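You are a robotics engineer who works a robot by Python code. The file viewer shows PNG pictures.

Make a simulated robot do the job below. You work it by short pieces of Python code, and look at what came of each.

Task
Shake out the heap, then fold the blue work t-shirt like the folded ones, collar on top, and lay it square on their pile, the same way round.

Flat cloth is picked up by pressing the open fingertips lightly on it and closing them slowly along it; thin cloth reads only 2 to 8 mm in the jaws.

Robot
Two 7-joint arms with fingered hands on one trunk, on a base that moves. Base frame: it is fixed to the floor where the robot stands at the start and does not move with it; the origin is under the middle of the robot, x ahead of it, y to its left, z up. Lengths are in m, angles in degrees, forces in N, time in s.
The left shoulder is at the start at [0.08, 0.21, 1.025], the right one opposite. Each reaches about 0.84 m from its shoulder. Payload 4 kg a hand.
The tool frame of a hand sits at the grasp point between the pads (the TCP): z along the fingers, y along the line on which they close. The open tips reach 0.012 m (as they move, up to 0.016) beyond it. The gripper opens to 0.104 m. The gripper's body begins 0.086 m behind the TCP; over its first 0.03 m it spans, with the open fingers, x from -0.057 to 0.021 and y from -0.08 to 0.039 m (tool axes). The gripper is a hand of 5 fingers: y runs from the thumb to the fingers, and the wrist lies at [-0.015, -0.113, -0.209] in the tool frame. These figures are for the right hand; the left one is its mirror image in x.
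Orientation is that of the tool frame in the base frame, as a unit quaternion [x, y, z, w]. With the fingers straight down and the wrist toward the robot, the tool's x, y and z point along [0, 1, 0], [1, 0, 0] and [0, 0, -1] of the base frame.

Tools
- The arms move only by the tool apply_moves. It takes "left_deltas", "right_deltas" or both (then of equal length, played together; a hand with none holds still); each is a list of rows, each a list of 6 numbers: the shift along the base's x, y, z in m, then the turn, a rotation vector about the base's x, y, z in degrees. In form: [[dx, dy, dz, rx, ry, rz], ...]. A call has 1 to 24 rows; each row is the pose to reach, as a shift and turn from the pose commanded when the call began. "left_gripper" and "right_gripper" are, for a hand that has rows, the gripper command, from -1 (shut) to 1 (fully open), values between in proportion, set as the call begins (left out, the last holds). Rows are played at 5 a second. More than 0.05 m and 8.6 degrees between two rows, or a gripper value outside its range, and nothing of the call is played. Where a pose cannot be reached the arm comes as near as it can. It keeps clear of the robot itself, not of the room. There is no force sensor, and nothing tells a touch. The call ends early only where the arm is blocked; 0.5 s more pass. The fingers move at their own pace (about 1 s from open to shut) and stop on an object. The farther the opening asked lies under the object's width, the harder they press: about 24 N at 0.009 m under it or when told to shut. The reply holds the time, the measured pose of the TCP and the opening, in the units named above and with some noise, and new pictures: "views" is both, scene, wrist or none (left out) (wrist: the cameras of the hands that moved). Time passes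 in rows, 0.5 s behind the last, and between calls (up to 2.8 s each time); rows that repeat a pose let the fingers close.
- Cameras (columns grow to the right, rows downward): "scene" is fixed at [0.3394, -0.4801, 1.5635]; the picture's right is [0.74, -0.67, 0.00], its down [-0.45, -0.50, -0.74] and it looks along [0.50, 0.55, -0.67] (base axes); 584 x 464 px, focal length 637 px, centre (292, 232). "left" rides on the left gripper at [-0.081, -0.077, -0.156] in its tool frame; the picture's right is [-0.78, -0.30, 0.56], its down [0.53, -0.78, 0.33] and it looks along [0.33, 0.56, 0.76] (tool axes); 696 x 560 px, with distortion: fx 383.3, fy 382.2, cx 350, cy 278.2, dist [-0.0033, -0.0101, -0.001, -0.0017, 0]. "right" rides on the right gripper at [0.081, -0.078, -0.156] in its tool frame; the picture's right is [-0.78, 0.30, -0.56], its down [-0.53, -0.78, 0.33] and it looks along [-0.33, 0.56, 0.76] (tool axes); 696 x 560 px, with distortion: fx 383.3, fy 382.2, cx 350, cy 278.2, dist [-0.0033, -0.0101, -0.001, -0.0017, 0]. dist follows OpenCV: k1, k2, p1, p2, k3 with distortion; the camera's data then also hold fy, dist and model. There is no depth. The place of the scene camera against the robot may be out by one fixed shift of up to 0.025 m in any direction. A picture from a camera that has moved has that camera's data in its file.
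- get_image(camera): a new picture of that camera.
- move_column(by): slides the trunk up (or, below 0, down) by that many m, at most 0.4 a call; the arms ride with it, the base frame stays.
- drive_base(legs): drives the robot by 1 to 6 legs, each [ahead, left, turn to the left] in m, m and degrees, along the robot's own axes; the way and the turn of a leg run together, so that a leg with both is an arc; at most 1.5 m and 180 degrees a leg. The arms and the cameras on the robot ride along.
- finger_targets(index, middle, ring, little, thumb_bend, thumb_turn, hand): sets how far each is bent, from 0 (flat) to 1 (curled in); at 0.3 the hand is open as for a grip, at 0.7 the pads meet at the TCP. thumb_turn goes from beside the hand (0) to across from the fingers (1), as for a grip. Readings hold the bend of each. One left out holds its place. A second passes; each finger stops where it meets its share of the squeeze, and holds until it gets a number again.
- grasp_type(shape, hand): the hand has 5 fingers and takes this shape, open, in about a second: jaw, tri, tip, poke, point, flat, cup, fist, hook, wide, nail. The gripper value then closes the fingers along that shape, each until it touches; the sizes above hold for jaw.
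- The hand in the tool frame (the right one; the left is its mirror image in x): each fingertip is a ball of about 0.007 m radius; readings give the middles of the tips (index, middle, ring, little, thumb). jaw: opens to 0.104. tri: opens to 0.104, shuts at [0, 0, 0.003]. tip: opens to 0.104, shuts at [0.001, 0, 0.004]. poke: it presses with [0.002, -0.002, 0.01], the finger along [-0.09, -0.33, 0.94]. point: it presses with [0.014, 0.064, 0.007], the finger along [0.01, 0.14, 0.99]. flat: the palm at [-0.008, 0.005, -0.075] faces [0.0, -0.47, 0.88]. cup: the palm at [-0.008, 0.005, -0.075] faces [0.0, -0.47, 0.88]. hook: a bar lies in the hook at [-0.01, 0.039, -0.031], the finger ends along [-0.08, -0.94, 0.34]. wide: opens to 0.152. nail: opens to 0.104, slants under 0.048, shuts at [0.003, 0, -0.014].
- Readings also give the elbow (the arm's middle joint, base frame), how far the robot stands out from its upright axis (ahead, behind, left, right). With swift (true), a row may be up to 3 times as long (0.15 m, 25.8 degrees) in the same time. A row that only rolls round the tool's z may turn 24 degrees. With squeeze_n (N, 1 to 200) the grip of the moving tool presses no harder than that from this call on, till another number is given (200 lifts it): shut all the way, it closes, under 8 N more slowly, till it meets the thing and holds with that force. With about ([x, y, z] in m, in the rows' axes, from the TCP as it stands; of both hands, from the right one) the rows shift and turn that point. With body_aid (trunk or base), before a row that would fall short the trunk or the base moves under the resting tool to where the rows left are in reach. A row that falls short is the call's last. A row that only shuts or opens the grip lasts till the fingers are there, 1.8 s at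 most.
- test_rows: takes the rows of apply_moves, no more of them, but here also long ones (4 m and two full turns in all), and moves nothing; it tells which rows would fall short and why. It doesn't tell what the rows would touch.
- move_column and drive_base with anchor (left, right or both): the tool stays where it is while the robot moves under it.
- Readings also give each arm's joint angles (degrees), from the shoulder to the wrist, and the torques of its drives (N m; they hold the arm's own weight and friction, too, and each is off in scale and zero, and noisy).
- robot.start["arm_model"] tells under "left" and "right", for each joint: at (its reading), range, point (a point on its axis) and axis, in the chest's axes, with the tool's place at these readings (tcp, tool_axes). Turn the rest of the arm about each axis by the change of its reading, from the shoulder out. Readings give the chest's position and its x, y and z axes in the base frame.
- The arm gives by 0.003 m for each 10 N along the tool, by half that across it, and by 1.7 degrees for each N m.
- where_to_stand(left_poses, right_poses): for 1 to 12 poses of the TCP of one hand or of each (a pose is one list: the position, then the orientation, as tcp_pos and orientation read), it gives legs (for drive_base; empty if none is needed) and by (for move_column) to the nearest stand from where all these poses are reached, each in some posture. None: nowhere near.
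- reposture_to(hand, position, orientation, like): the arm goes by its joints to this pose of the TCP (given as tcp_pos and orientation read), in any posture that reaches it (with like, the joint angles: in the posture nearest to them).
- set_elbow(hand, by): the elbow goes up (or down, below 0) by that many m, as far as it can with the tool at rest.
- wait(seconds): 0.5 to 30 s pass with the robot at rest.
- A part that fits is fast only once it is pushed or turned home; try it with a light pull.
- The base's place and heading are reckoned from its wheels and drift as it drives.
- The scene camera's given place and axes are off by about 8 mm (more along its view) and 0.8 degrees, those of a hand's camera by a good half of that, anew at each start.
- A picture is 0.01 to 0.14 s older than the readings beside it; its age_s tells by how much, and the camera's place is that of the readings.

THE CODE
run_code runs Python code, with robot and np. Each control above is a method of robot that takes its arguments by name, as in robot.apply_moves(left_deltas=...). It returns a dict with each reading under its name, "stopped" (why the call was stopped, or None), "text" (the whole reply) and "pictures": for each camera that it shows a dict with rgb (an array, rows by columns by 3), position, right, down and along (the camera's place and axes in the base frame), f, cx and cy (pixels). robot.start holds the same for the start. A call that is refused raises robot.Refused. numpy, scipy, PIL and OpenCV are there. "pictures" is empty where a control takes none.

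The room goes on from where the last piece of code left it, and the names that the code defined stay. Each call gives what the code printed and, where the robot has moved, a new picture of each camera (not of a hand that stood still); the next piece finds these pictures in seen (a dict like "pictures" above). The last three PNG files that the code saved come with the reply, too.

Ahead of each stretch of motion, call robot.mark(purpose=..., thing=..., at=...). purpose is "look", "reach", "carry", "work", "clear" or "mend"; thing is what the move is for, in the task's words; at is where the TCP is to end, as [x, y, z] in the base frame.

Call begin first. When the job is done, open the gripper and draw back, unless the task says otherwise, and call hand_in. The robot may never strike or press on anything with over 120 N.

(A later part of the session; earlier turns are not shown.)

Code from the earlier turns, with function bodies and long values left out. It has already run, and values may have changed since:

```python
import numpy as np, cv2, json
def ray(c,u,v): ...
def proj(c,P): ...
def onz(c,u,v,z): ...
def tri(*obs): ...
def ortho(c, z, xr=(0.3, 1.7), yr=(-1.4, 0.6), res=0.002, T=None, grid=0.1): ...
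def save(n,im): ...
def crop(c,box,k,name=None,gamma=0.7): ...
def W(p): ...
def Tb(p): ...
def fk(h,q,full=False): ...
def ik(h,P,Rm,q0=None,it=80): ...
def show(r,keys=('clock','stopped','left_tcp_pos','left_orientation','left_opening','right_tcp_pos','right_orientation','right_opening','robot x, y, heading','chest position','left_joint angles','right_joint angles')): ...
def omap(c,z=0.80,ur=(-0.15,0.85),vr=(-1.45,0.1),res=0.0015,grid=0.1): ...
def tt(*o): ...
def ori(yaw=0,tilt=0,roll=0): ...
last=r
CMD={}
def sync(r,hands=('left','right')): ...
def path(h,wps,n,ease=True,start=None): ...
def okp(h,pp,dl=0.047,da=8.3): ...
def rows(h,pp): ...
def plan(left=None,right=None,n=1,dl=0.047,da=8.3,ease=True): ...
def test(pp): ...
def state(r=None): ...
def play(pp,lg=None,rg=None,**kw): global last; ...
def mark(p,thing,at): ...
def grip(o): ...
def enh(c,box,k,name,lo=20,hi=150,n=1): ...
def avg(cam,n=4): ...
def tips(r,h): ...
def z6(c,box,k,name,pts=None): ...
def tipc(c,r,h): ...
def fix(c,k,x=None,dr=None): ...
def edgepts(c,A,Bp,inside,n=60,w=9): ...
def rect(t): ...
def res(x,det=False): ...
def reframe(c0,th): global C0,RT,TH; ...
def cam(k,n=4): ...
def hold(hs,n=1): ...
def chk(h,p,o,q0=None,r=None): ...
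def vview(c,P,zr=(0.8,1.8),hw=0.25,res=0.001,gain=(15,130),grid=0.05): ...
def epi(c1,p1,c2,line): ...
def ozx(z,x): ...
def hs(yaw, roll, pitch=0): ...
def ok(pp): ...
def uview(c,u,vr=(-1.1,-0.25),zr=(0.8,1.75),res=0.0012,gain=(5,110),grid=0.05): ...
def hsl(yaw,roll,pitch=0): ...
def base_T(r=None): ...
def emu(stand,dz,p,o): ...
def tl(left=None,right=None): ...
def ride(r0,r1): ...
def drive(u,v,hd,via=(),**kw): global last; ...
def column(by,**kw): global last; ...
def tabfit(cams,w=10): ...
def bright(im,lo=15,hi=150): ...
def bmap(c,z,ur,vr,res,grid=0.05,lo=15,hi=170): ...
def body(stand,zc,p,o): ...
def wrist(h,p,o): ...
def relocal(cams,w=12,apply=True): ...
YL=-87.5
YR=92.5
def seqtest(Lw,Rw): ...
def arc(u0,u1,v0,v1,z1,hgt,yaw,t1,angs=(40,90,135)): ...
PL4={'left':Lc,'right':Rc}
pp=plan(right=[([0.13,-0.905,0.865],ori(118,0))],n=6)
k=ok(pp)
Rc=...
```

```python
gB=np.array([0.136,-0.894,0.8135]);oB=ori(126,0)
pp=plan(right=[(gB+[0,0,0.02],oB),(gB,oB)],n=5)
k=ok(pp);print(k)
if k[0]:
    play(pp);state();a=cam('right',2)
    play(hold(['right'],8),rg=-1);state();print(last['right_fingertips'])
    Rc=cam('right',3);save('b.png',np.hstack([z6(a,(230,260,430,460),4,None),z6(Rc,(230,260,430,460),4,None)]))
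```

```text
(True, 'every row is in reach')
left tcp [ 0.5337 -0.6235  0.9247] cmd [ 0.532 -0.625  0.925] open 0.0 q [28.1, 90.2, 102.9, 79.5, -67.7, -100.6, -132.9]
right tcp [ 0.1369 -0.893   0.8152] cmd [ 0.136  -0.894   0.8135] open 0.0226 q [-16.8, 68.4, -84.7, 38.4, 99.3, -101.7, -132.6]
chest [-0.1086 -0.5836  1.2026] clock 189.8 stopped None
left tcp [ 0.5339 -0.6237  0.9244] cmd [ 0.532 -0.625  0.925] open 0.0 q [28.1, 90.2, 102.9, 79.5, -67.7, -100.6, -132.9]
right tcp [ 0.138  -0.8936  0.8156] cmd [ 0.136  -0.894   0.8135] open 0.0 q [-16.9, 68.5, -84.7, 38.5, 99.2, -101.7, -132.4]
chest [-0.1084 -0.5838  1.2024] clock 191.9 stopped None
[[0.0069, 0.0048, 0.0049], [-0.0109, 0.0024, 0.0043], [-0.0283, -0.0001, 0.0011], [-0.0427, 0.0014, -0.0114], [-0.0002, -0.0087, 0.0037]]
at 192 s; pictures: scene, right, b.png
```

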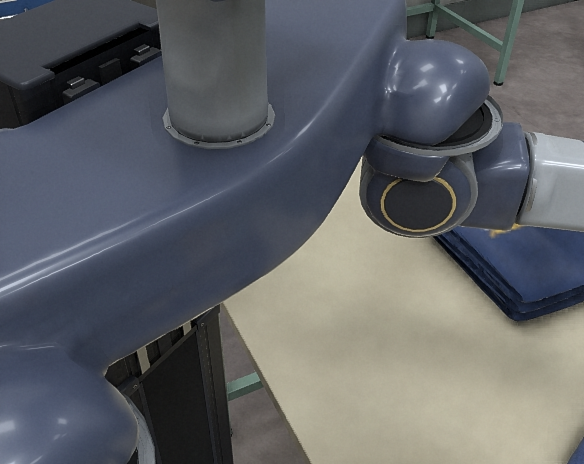

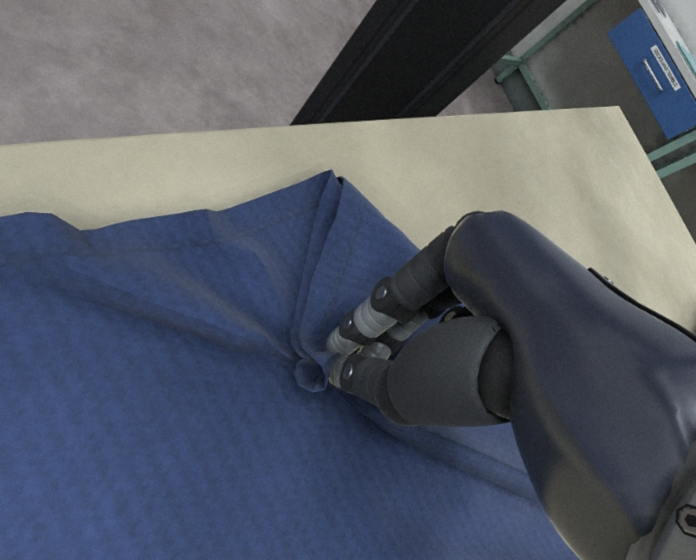

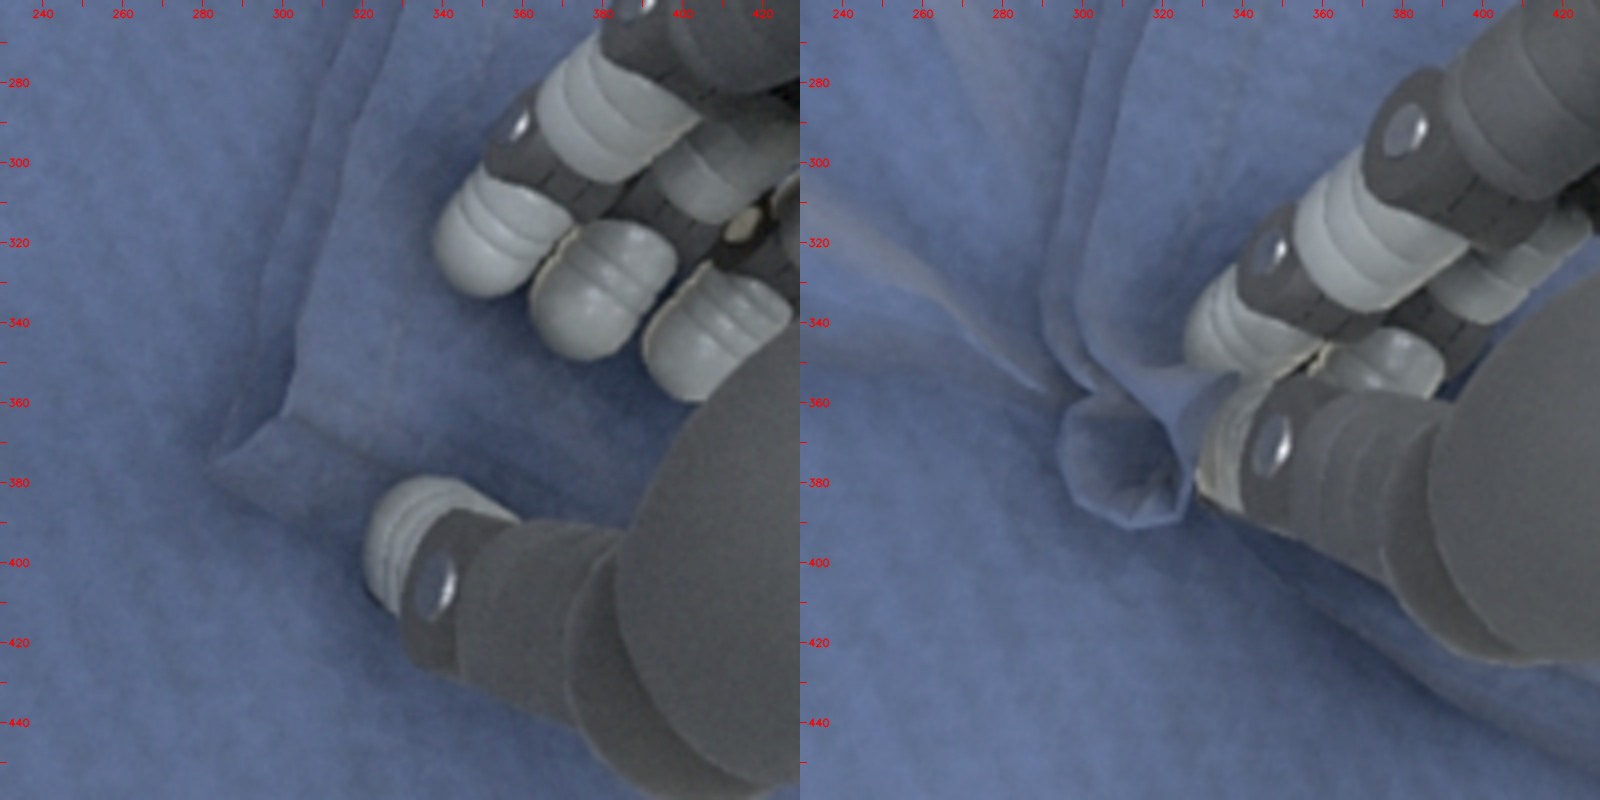

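```python
pp=plan(right=[([0.12,-0.885,0.855],ori(120,0))],n=4)
mark('work','fold the left side of the blue work t-shirt',[0.12,-0.885,0.855]);play(pp);state();print(last['right_fingertips'])
```

```text
left tcp [ 0.534  -0.6238  0.9243] cmd [ 0.532 -0.625  0.925] open 0.0 q [28.1, 90.2, 102.9, 79.4, -67.8, -100.7, -132.9]
right tcp [ 0.1214 -0.8846  0.8554] cmd [ 0.12  -0.885  0.855] open 0.0 q [-8.7, 69.8, -83.4, 52.6, 101.9, -102.0, -119.5]
chest [-0.1084 -0.5842  1.2018] clock 193.2 stopped None
[[0.0069, 0.0048, 0.0049], [-0.0109, 0.0024, 0.0043], [-0.0283, -0.0001, 0.0011], [-0.0427, 0.0014, -0.0114], [-0.0003, -0.0071, 0.0044]]
at 193 s; pictures: scene, right
```

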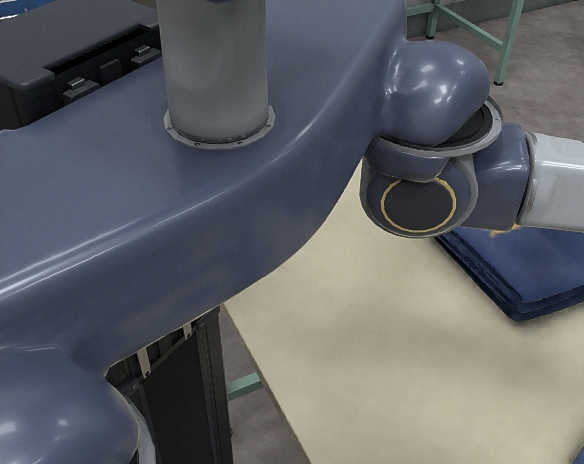

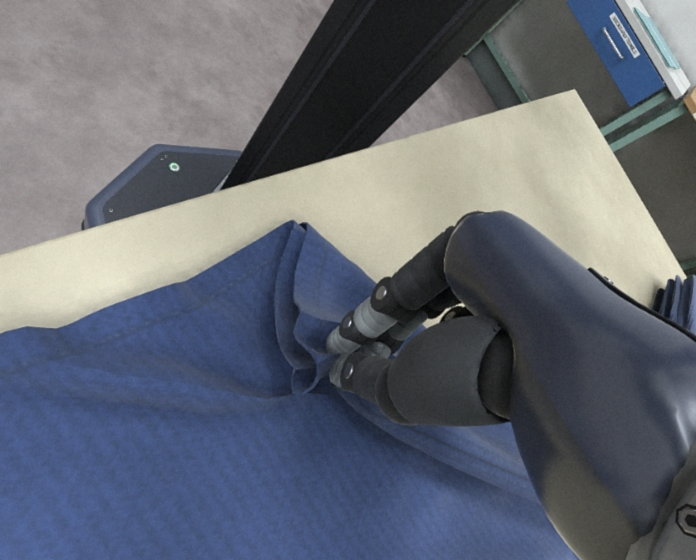

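```python
pp=plan(right=[([0.075,-0.82,0.885],ori(105,0),0.45),([0.024,-0.724,0.84],ori(YR,-8),1)],left=[([0.532,-0.615,0.915],ori(YL,-3),1)],n=9)
k=ok(pp);print(k)
if k[0]:
    mark('work','fold the left side of the blue work t-shirt',[0.024,-0.724,0.84]);play(pp);state()
    Rc,Lc=cam('right',3),cam('left',3)
    save('a.png',np.hstack([bmap(Lc,0.803,(0.1,0.75),(-1.25,-0.58),0.0008,0.05),bmap(Rc,0.803,(-0.05,0.6),(-1.0,-0.6),0.0008,0.05)]))
```

```text
(True, 'every row is in reach')
left tcp [ 0.5336 -0.6139  0.9153] cmd [ 0.532 -0.615  0.915] open 0.0 q [29.6, 88.8, 103.3, 78.8, -67.1, -100.6, -134.1]
right tcp [ 0.0256 -0.7229  0.841 ] cmd [ 0.024 -0.724  0.84 ] open 0.0 q [7.1, 57.3, -96.8, 104.3, 81.2, -76.3, -59.0]
chest [-0.1087 -0.5838  1.2025] clock 196.9 stopped None
at 197 s; pictures: scene, right, left, a.png
```

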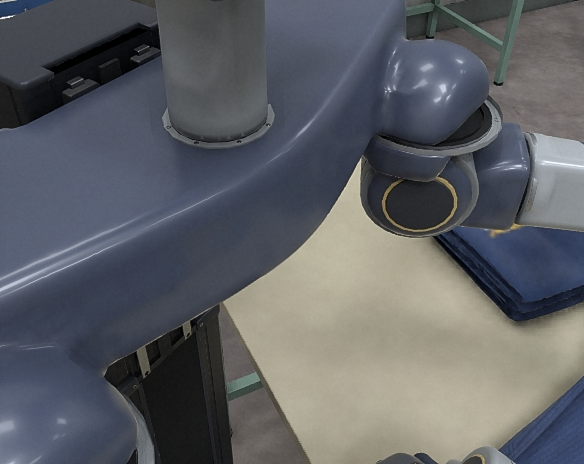

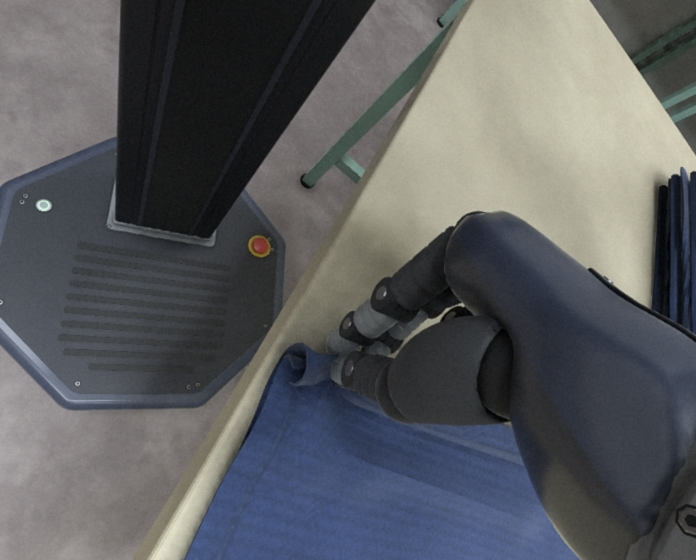

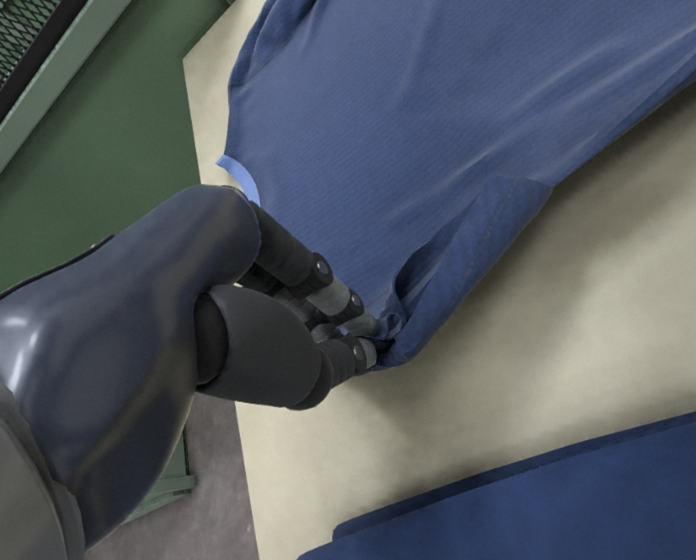

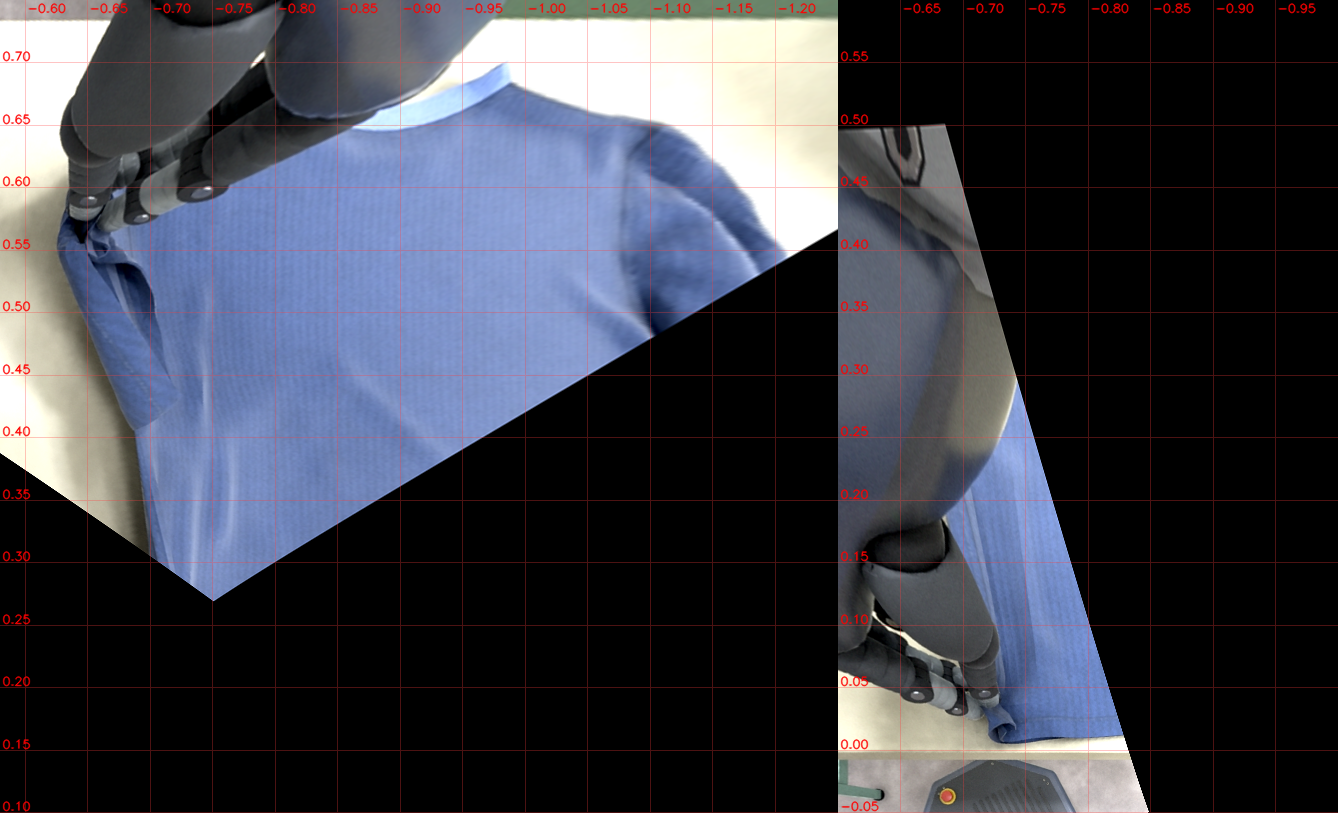

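```python
YL2=-87;YR2=93
pp=plan(left=[([0.527,-0.625,0.925],ori(YL2,-3),0.15),([0.527,-0.757,0.985],ori(YL2,-8),0.5),([0.530,-0.885,0.94],ori(YL2,-13),0.78),([0.532,-0.935,0.85],ori(YL2,-16),1)],
        right=[([0.025,-0.700,0.835],ori(YR2,-8),0.15),([0.028,-0.787,0.888],ori(YR2,8),0.5),([0.031,-0.848,0.868],ori(YR2,18),0.78),([0.032,-0.872,0.828],ori(YR2,24),1)],n=15,ease=False)
k=ok(pp);print(k)
if k[0]:
    mark('work','fold the left side of the blue work t-shirt',[0.532,-0.935,0.85]);play(pp);state()
    Rc,Lc=cam('right',3),cam('left',3)
    save('a.png',np.hstack([bmap(Lc,0.806,(0.1,0.75),(-1.25,-0.68),0.0008,0.05),bmap(Rc,0.808,(-0.05,0.6),(-1.0,-0.7),0.0008,0.05)]))
```

```text
(True, 'every row is in reach')
left tcp [ 0.5322 -0.9342  0.851 ] cmd [ 0.532 -0.935  0.85 ] open 0.0 q [5.5, 81.0, 101.3, 39.6, -71.7, -69.5, -76.7]
right tcp [ 0.0324 -0.8719  0.8287] cmd [ 0.032 -0.872  0.828] open 0.0 q [16.6, 53.9, -83.2, 61.4, 111.9, -100.6, -109.7]
chest [-0.1095 -0.5849  1.2024] clock 201.0 stopped None
at 201 s; pictures: scene, right, left, a.png
```

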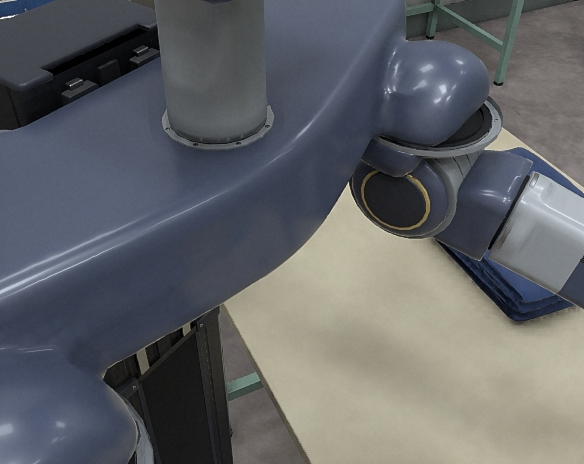

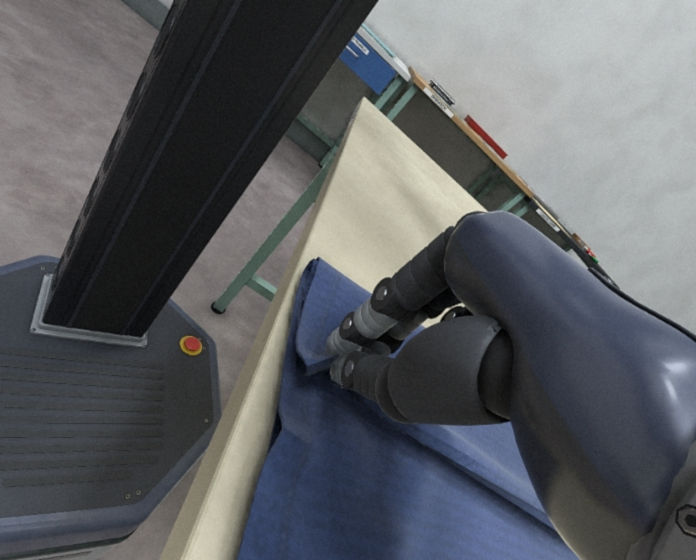

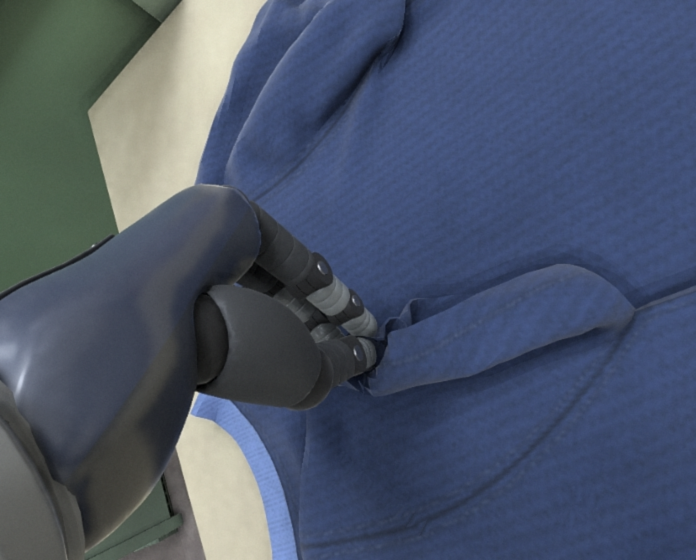

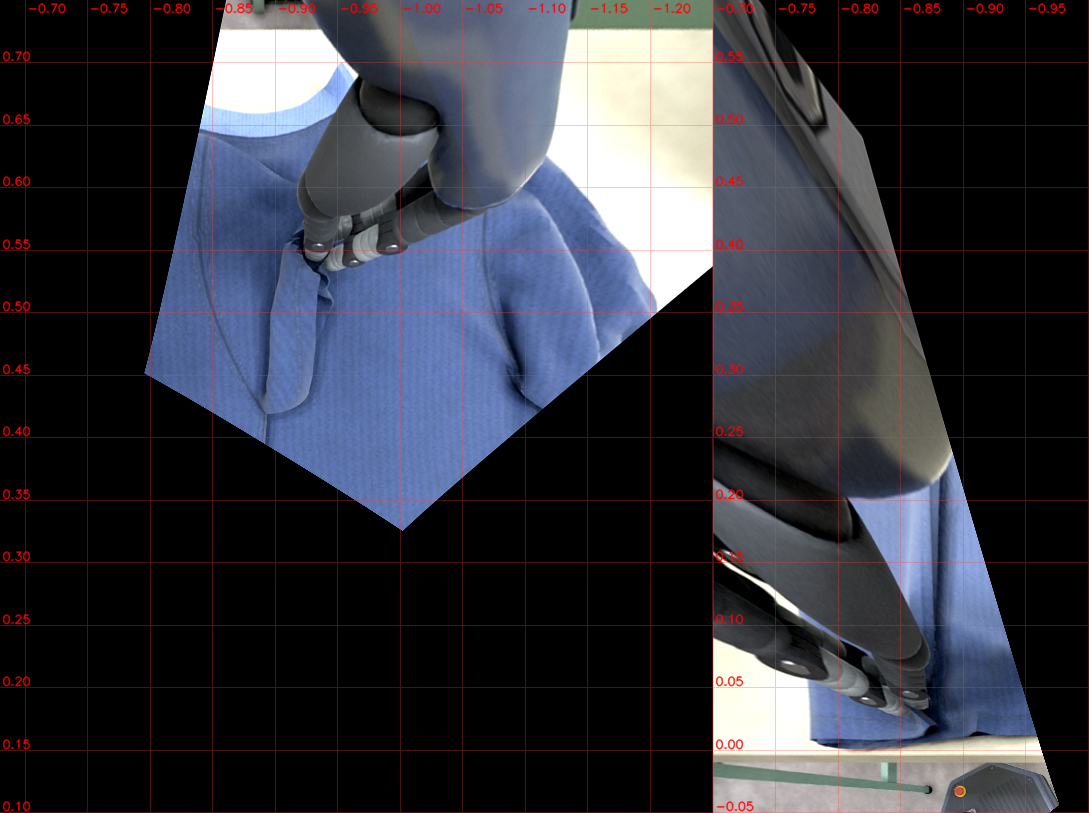

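```python
pp=plan(left=[([0.529,-0.865,0.925],ori(YL2,-12),0.2),([0.526,-0.755,0.952],ori(YL2,-6),0.48),([0.528,-0.85,0.92],ori(YL2,-14),0.75),([0.530,-0.899,0.836],ori(YL2,-22),1)],
        right=[([0.031,-0.848,0.866],ori(YR2,20),0.2),([0.029,-0.795,0.884],ori(YR2,12),0.48),([0.031,-0.846,0.868],ori(YR2,20),0.75),([0.032,-0.872,0.826],ori(YR2,24),1)],n=14,ease=False)
k=ok(pp);print(k)
if k[0]:
    mark('work','fold the left side of the blue work t-shirt',[0.53,-0.899,0.836]);play(pp);state()
    Rc,Lc=cam('right',3),cam('left',3)
    save('a.png',np.hstack([bmap(Lc,0.806,(0.1,0.75),(-1.25,-0.68),0.0008,0.05),bmap(Rc,0.808,(-0.05,0.6),(-1.0,-0.7),0.0008,0.05)]))
```

```text
(True, 'every row is in reach')
left tcp [ 0.5307 -0.8986  0.8363] cmd [ 0.53  -0.899  0.836] open 0.0 q [5.4, 79.3, 99.8, 41.3, -74.8, -71.4, -76.5]
right tcp [ 0.0328 -0.8715  0.8263] cmd [ 0.032 -0.872  0.826] open 0.0 q [16.7, 53.7, -83.5, 61.4, 111.9, -100.1, -110.0]
chest [-0.1089 -0.5853  1.2026] clock 204.3 stopped None
at 204 s; pictures: scene, left, a.png
```

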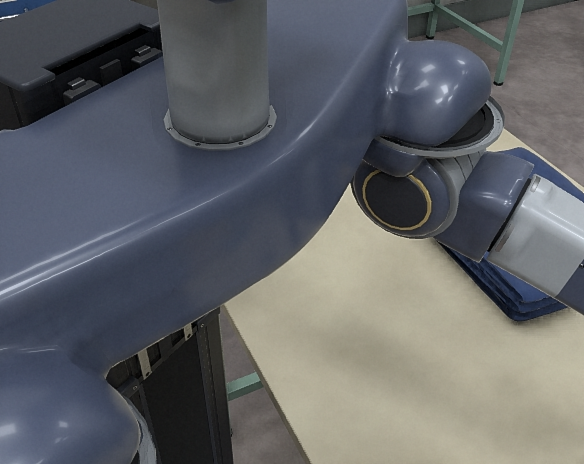

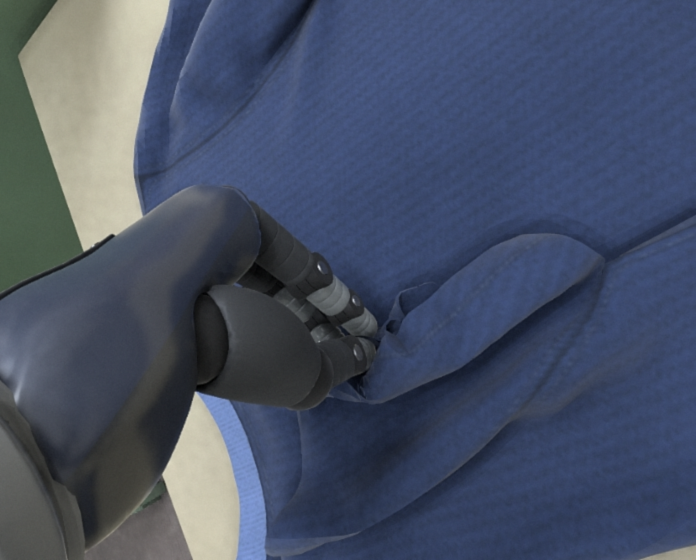

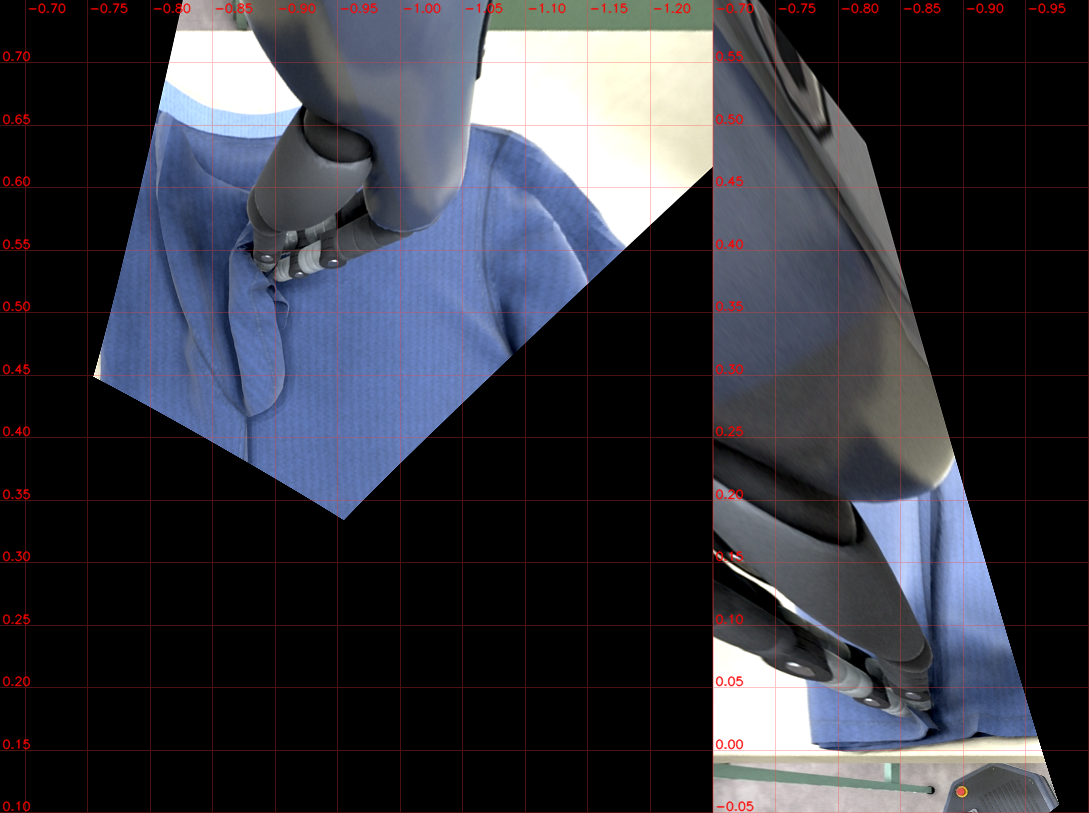

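```python
pp=plan(left=[([0.531,-0.914,0.829],ori(YL2,-20))],right=[([0.032,-0.872,0.825],ori(YR2,24))],n=3)
play(pp)
mark('clear','left side of the blue work t-shirt',[0.50,-0.88,1.02])
pl_,ol_=CMD['left'];pr_,or_=CMD['right']
pp={'left':[(pl_+[0,0,0.002*i],ol_) for i in range(1,5)],'right':[(pr_+[0,0,0.002*i],or_) for i in range(1,5)]}
play(pp,lg=grip(0.036),rg=grip(0.036));print(last['left_opening'],last['right_opening'])
pp=plan(left=[([0.531,-0.916,0.885],ori(YL2,-15)),([0.50,-0.87,1.04],ori(YL2,-5))],right=[([0.033,-0.875,0.885],ori(YR2,20)),([0.06,-0.95,0.99],ori(80,3))],n=9)
k=ok(pp);print(k)
if k[0] and min(last['left_opening'],last['right_opening'])>0.02:
    play(pp);state()
    Rc,Lc=cam('right',4),cam('left',4);PL5={'left':Lc,'right':Rc}
    save('a.png',np.hstack([bmap(Lc,0.806,(-0.05,0.75),(-1.25,-0.7),0.0008,0.05),bmap(Rc,0.806,(-0.05,0.75),(-1.15,-0.7),0.0008,0.05)]))
```

```text
0.0355 0.0367
(True, 'every row is in reach')
left tcp [ 0.5011 -0.8689  1.0399] cmd [ 0.5  -0.87  1.04] open 0.0358 q [-3.3, 103.8, 96.1, 74.1, -72.8, -90.5, -94.8]
right tcp [ 0.061  -0.9499  0.9899] cmd [ 0.06 -0.95  0.99] open 0.0366 q [19.9, 76.6, -73.9, 76.1, 113.3, -98.8, -82.4]
chest [-0.1092 -0.5852  1.202 ] clock 209.3 stopped None
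at 209 s; pictures: scene, right, left, a.png
```

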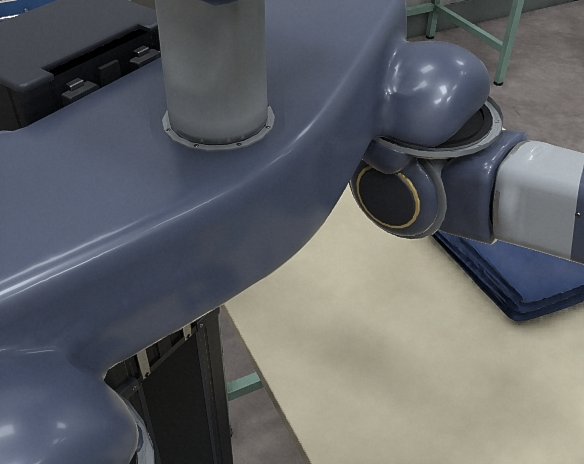

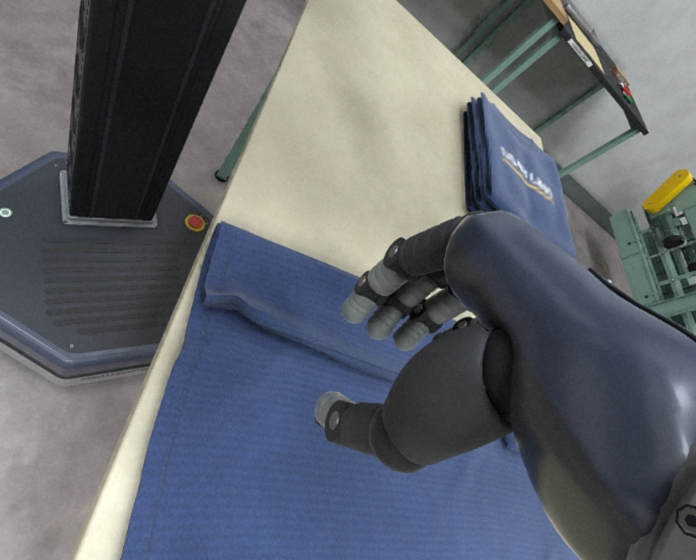

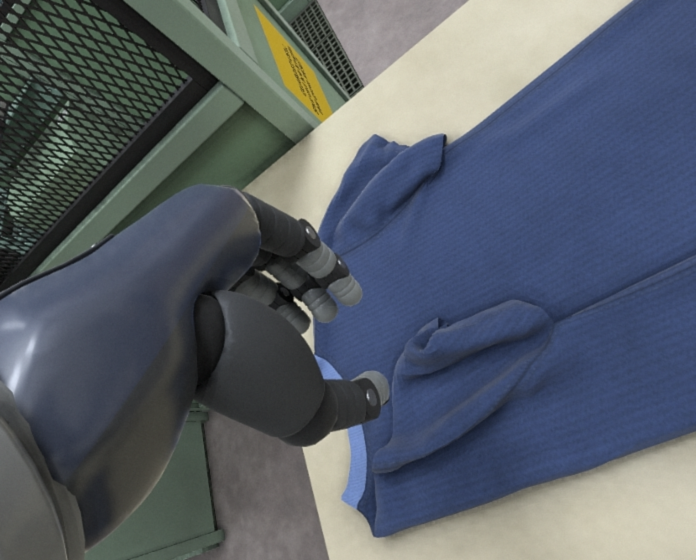

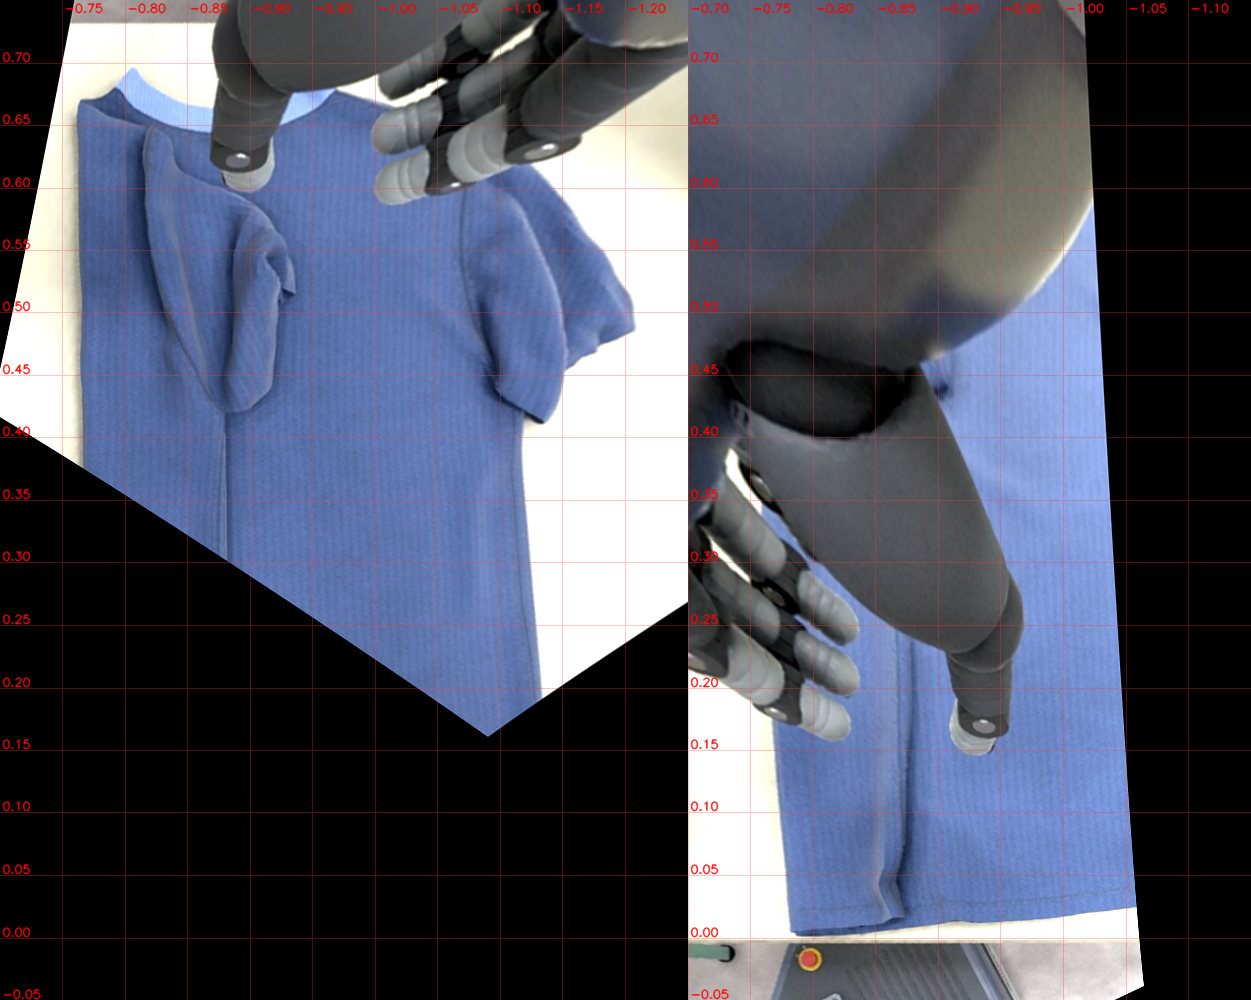

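```python
mark('reach','right side of the blue work t-shirt',[0.49,-1.19,0.812])
cu,cv,ch=base_T();drive(cu,cv-0.205,ch);state()
Rc,Lc=cam('right',4),cam('left',4);relocal([Rc,Lc]);tabfit([Rc,Lc]);PL6={'left':Lc,'right':Rc}
save('a.png',np.hstack([bmap(Lc,0.804,(0.15,0.75),(-1.32,-0.9),0.0006,0.05),bmap(Rc,0.803,(-0.05,0.55),(-1.3,-0.75),0.0006,0.05)]))
```

```text
base [ -0.109  -0.79  -61.931] None
left tcp [ 0.5038 -1.076   1.0391] cmd [ 0.5038 -1.076   1.0391] open 0.0358 q [-3.3, 103.7, 96.1, 74.0, -72.8, -90.5, -94.7]
right tcp [ 0.0639 -1.1583  0.99  ] cmd [ 0.0639 -1.1583  0.99  ] open 0.0366 q [19.8, 76.6, -73.9, 76.0, 113.3, -98.9, -82.4]
chest [-0.1074 -0.7943  1.2019] clock 211.5 stopped None
table shift du,dv (at u .3, v -.9), deg: [-0.0007 -0.0028] 0.22 n 156 rms 0.0016
left 15 off 0.0049 span 0.35 0.46 slope deg 0.62
far 9 off -0.0007 span -0.57 -0.46 slope deg -0.32
near 40 off 0.0002 span -1.25 -0.53 slope deg 0.0
far 7 off -0.0011 span -1.06 -0.98 slope deg -0.22
right 49 off 0.0001 span 0.18 0.56 slope deg -0.22
Traceback (most recent call last):
  File "code99", line 5, in <module>
    save('a.png',np.hstack([bmap(Lc,0.804,(0.15,0.75),(-1.32,-0.9),0.0006,0.05),bmap(Rc,0.803,(-0.05,0.55),(-1.3,-0.75),0.0006,0.05)]))
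                 ~~~~~~~~~^^^^^^^^^^^^^^^^^^^^^^^^^^^^^^^^^^^^^^^^^^^^^^^^^^^^^^^^^^^^^^^^^^^^^^^^^^^^^^^^^^^^^^^^^^^^^^^^^^^^^^^^^^^^
ValueError: all the input array dimensions except for the concatenation axis must match exactly, but along dimension 0, the array at index 0 has size 1000 and the array at index 1 has size 1001
at 212 s; pictures: scene, right, left
```

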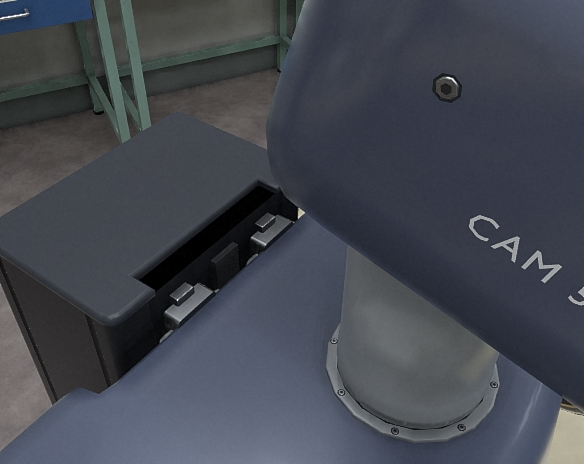

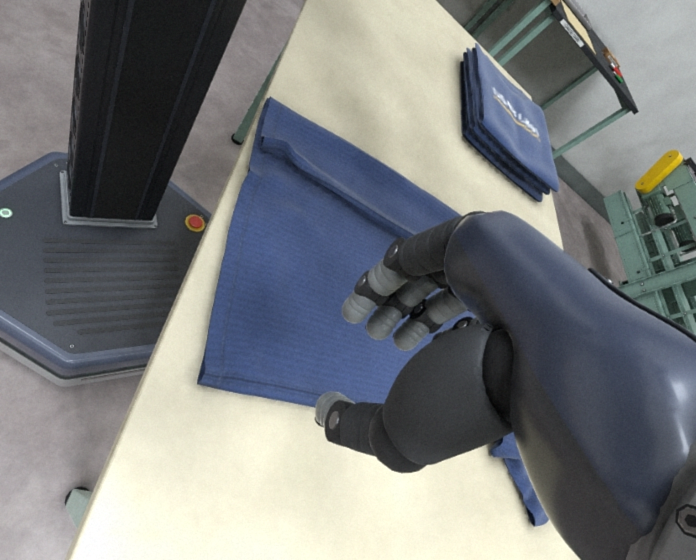

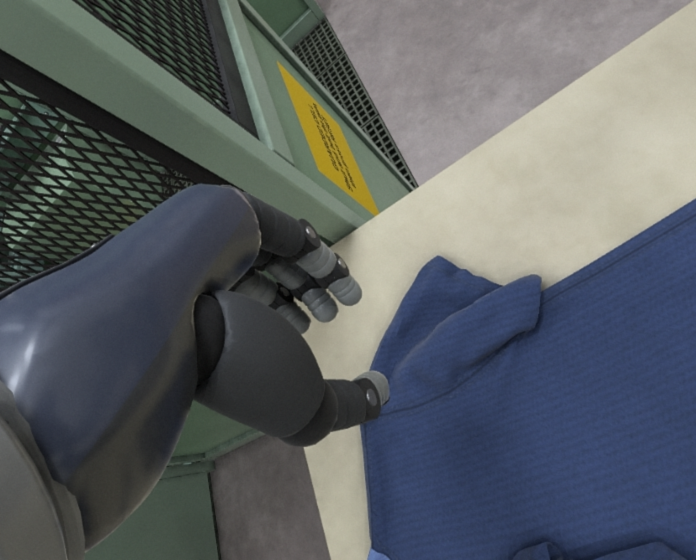

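```python
def hs_(ims):
    h=max(i.shape[0] for i in ims);return np.hstack([np.pad(i,((0,h-i.shape[0]),(0,0),(0,0))) for i in ims])
save('a.png',hs_([bmap(Lc,0.804,(0.15,0.75),(-1.32,-0.9),0.0006,0.05),bmap(Rc,0.803,(-0.05,0.55),(-1.3,-0.75),0.0006,0.05)]))
print('T',tt((Lc,438,256),(Rc,534,525)))
```

```text
T (array([ 0.4867, -1.1993,  0.809 ]), [0.0014, 0.0014])
at 212 s; pictures: a.png
```

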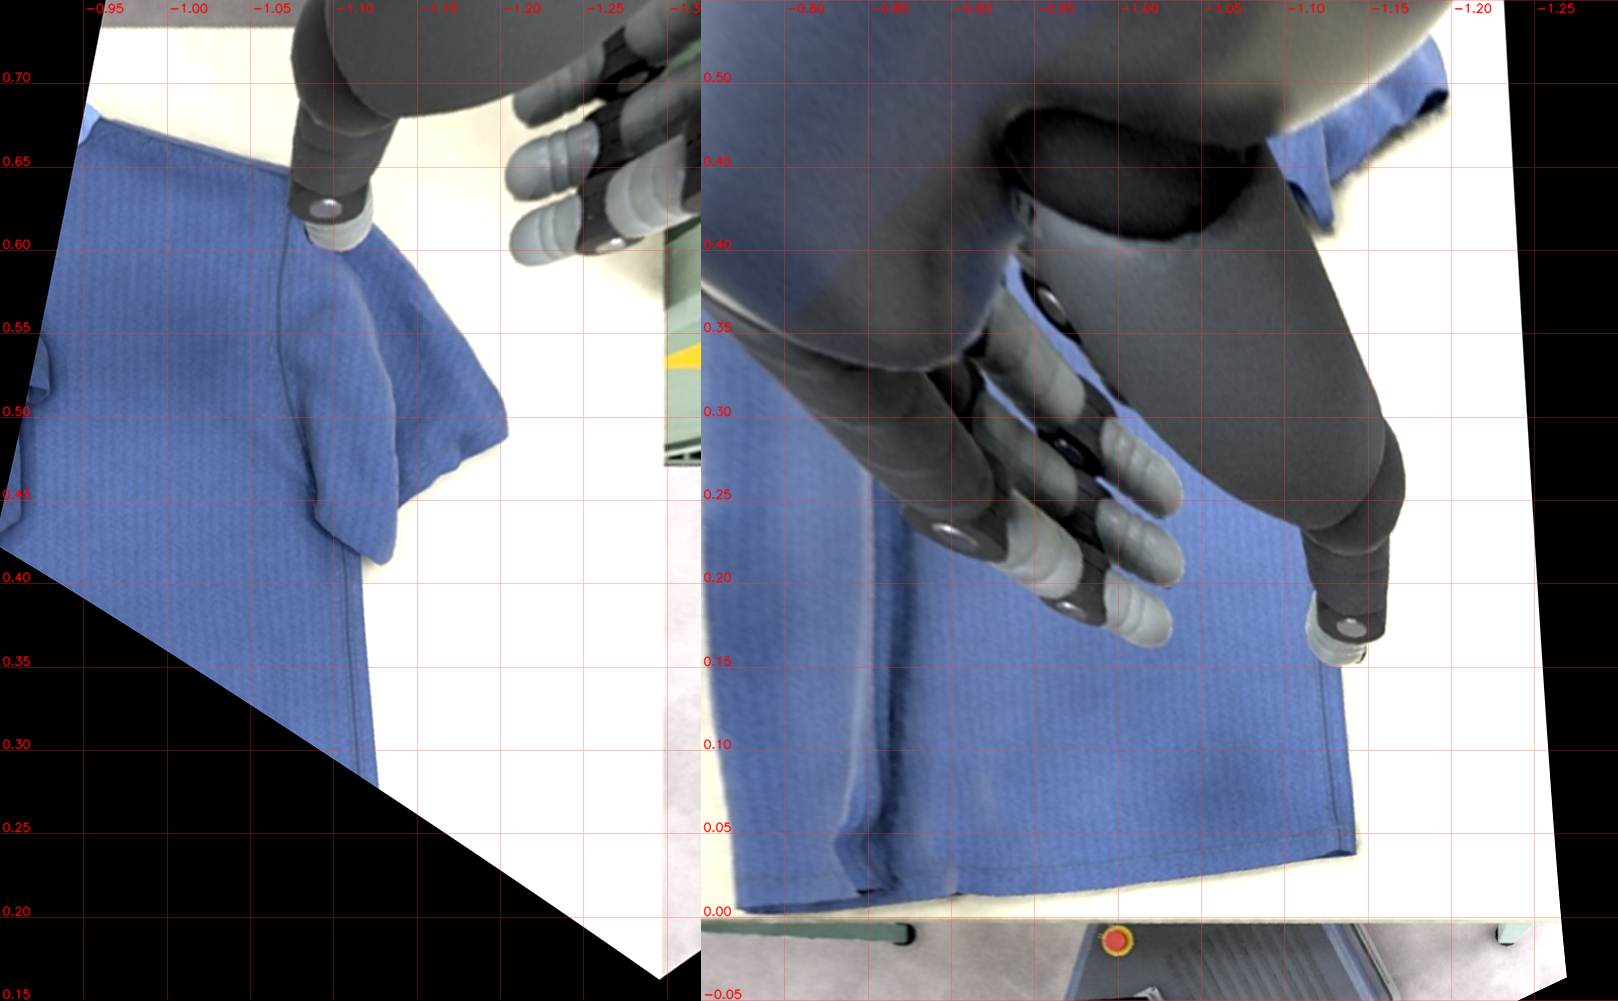

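```python
gA=np.array([0.510,-1.179,0.8105]);gB=np.array([0.060,-1.132,0.8105]);oA=ori(-70,0);oB=ori(93,0)
pp=plan(left=[(gA+[0,0,0.04],oA),(gA,oA)],right=[(gB+[0,0,0.04],oB),(gB,oB)],n=10)
k=ok(pp);print(k)
if k[0]:
    mark('reach','right side of the blue work t-shirt',gA);play(pp,lg=grip(0.028),rg=grip(0.026));state()
    a,b=cam('left',2),cam('right',2)
    play(hold(['left','right'],8),lg=-1,rg=-1);state();print(last['left_fingertips'],last['right_fingertips'])
    Lc,Rc=cam('left',3),cam('right',3)
    save('b.png',np.vstack([np.hstack([z6(a,(280,250,480,430),3,None),z6(Lc,(280,250,480,430),3,None)]),np.hstack([z6(b,(230,280,430,460),3,None),z6(Rc,(230,280,430,460),3,None)])]))
```

```text
(True, 'every row is in reach')
left tcp [ 0.5096 -1.1778  0.8126] cmd [ 0.51   -1.179   0.8105] open 0.0283 q [-5.0, 78.0, 111.2, 55.9, -50.6, -53.2, -81.9]
right tcp [ 0.0596 -1.13    0.8129] cmd [ 0.06   -1.132   0.8105] open 0.0278 q [15.1, 61.5, -87.4, 67.6, 98.8, -89.7, -104.4]
chest [-0.1074 -0.7875  1.2015] clock 214.0 stopped None
left tcp [ 0.5099 -1.1779  0.8129] cmd [ 0.51   -1.179   0.8105] open 0.0 q [-5.0, 78.0, 111.2, 56.0, -50.6, -53.2, -82.0]
right tcp [ 0.0596 -1.1304  0.8127] cmd [ 0.06   -1.132   0.8105] open 0.0 q [15.0, 61.6, -87.5, 67.7, 98.6, -89.7, -104.2]
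chest [-0.1074 -0.7876  1.2012] clock 216.4 stopped None
[[-0.0067, 0.0035, 0.0042], [0.0139, -0.0002, 0.0038], [0.0269, -0.0013, 0.0007], [0.0433, 0.002, -0.0125], [0.0002, -0.0083, 0.0026]] [[0.0055, -0.0014, 0.0026], [-0.0132, 0.0023, 0.0035], [-0.0287, 0.0007, -0.0009], [-0.0428, 0.0026, -0.0114], [-0.0019, -0.005, 0.0035]]
at 217 s; pictures: scene, right, left, b.png
```

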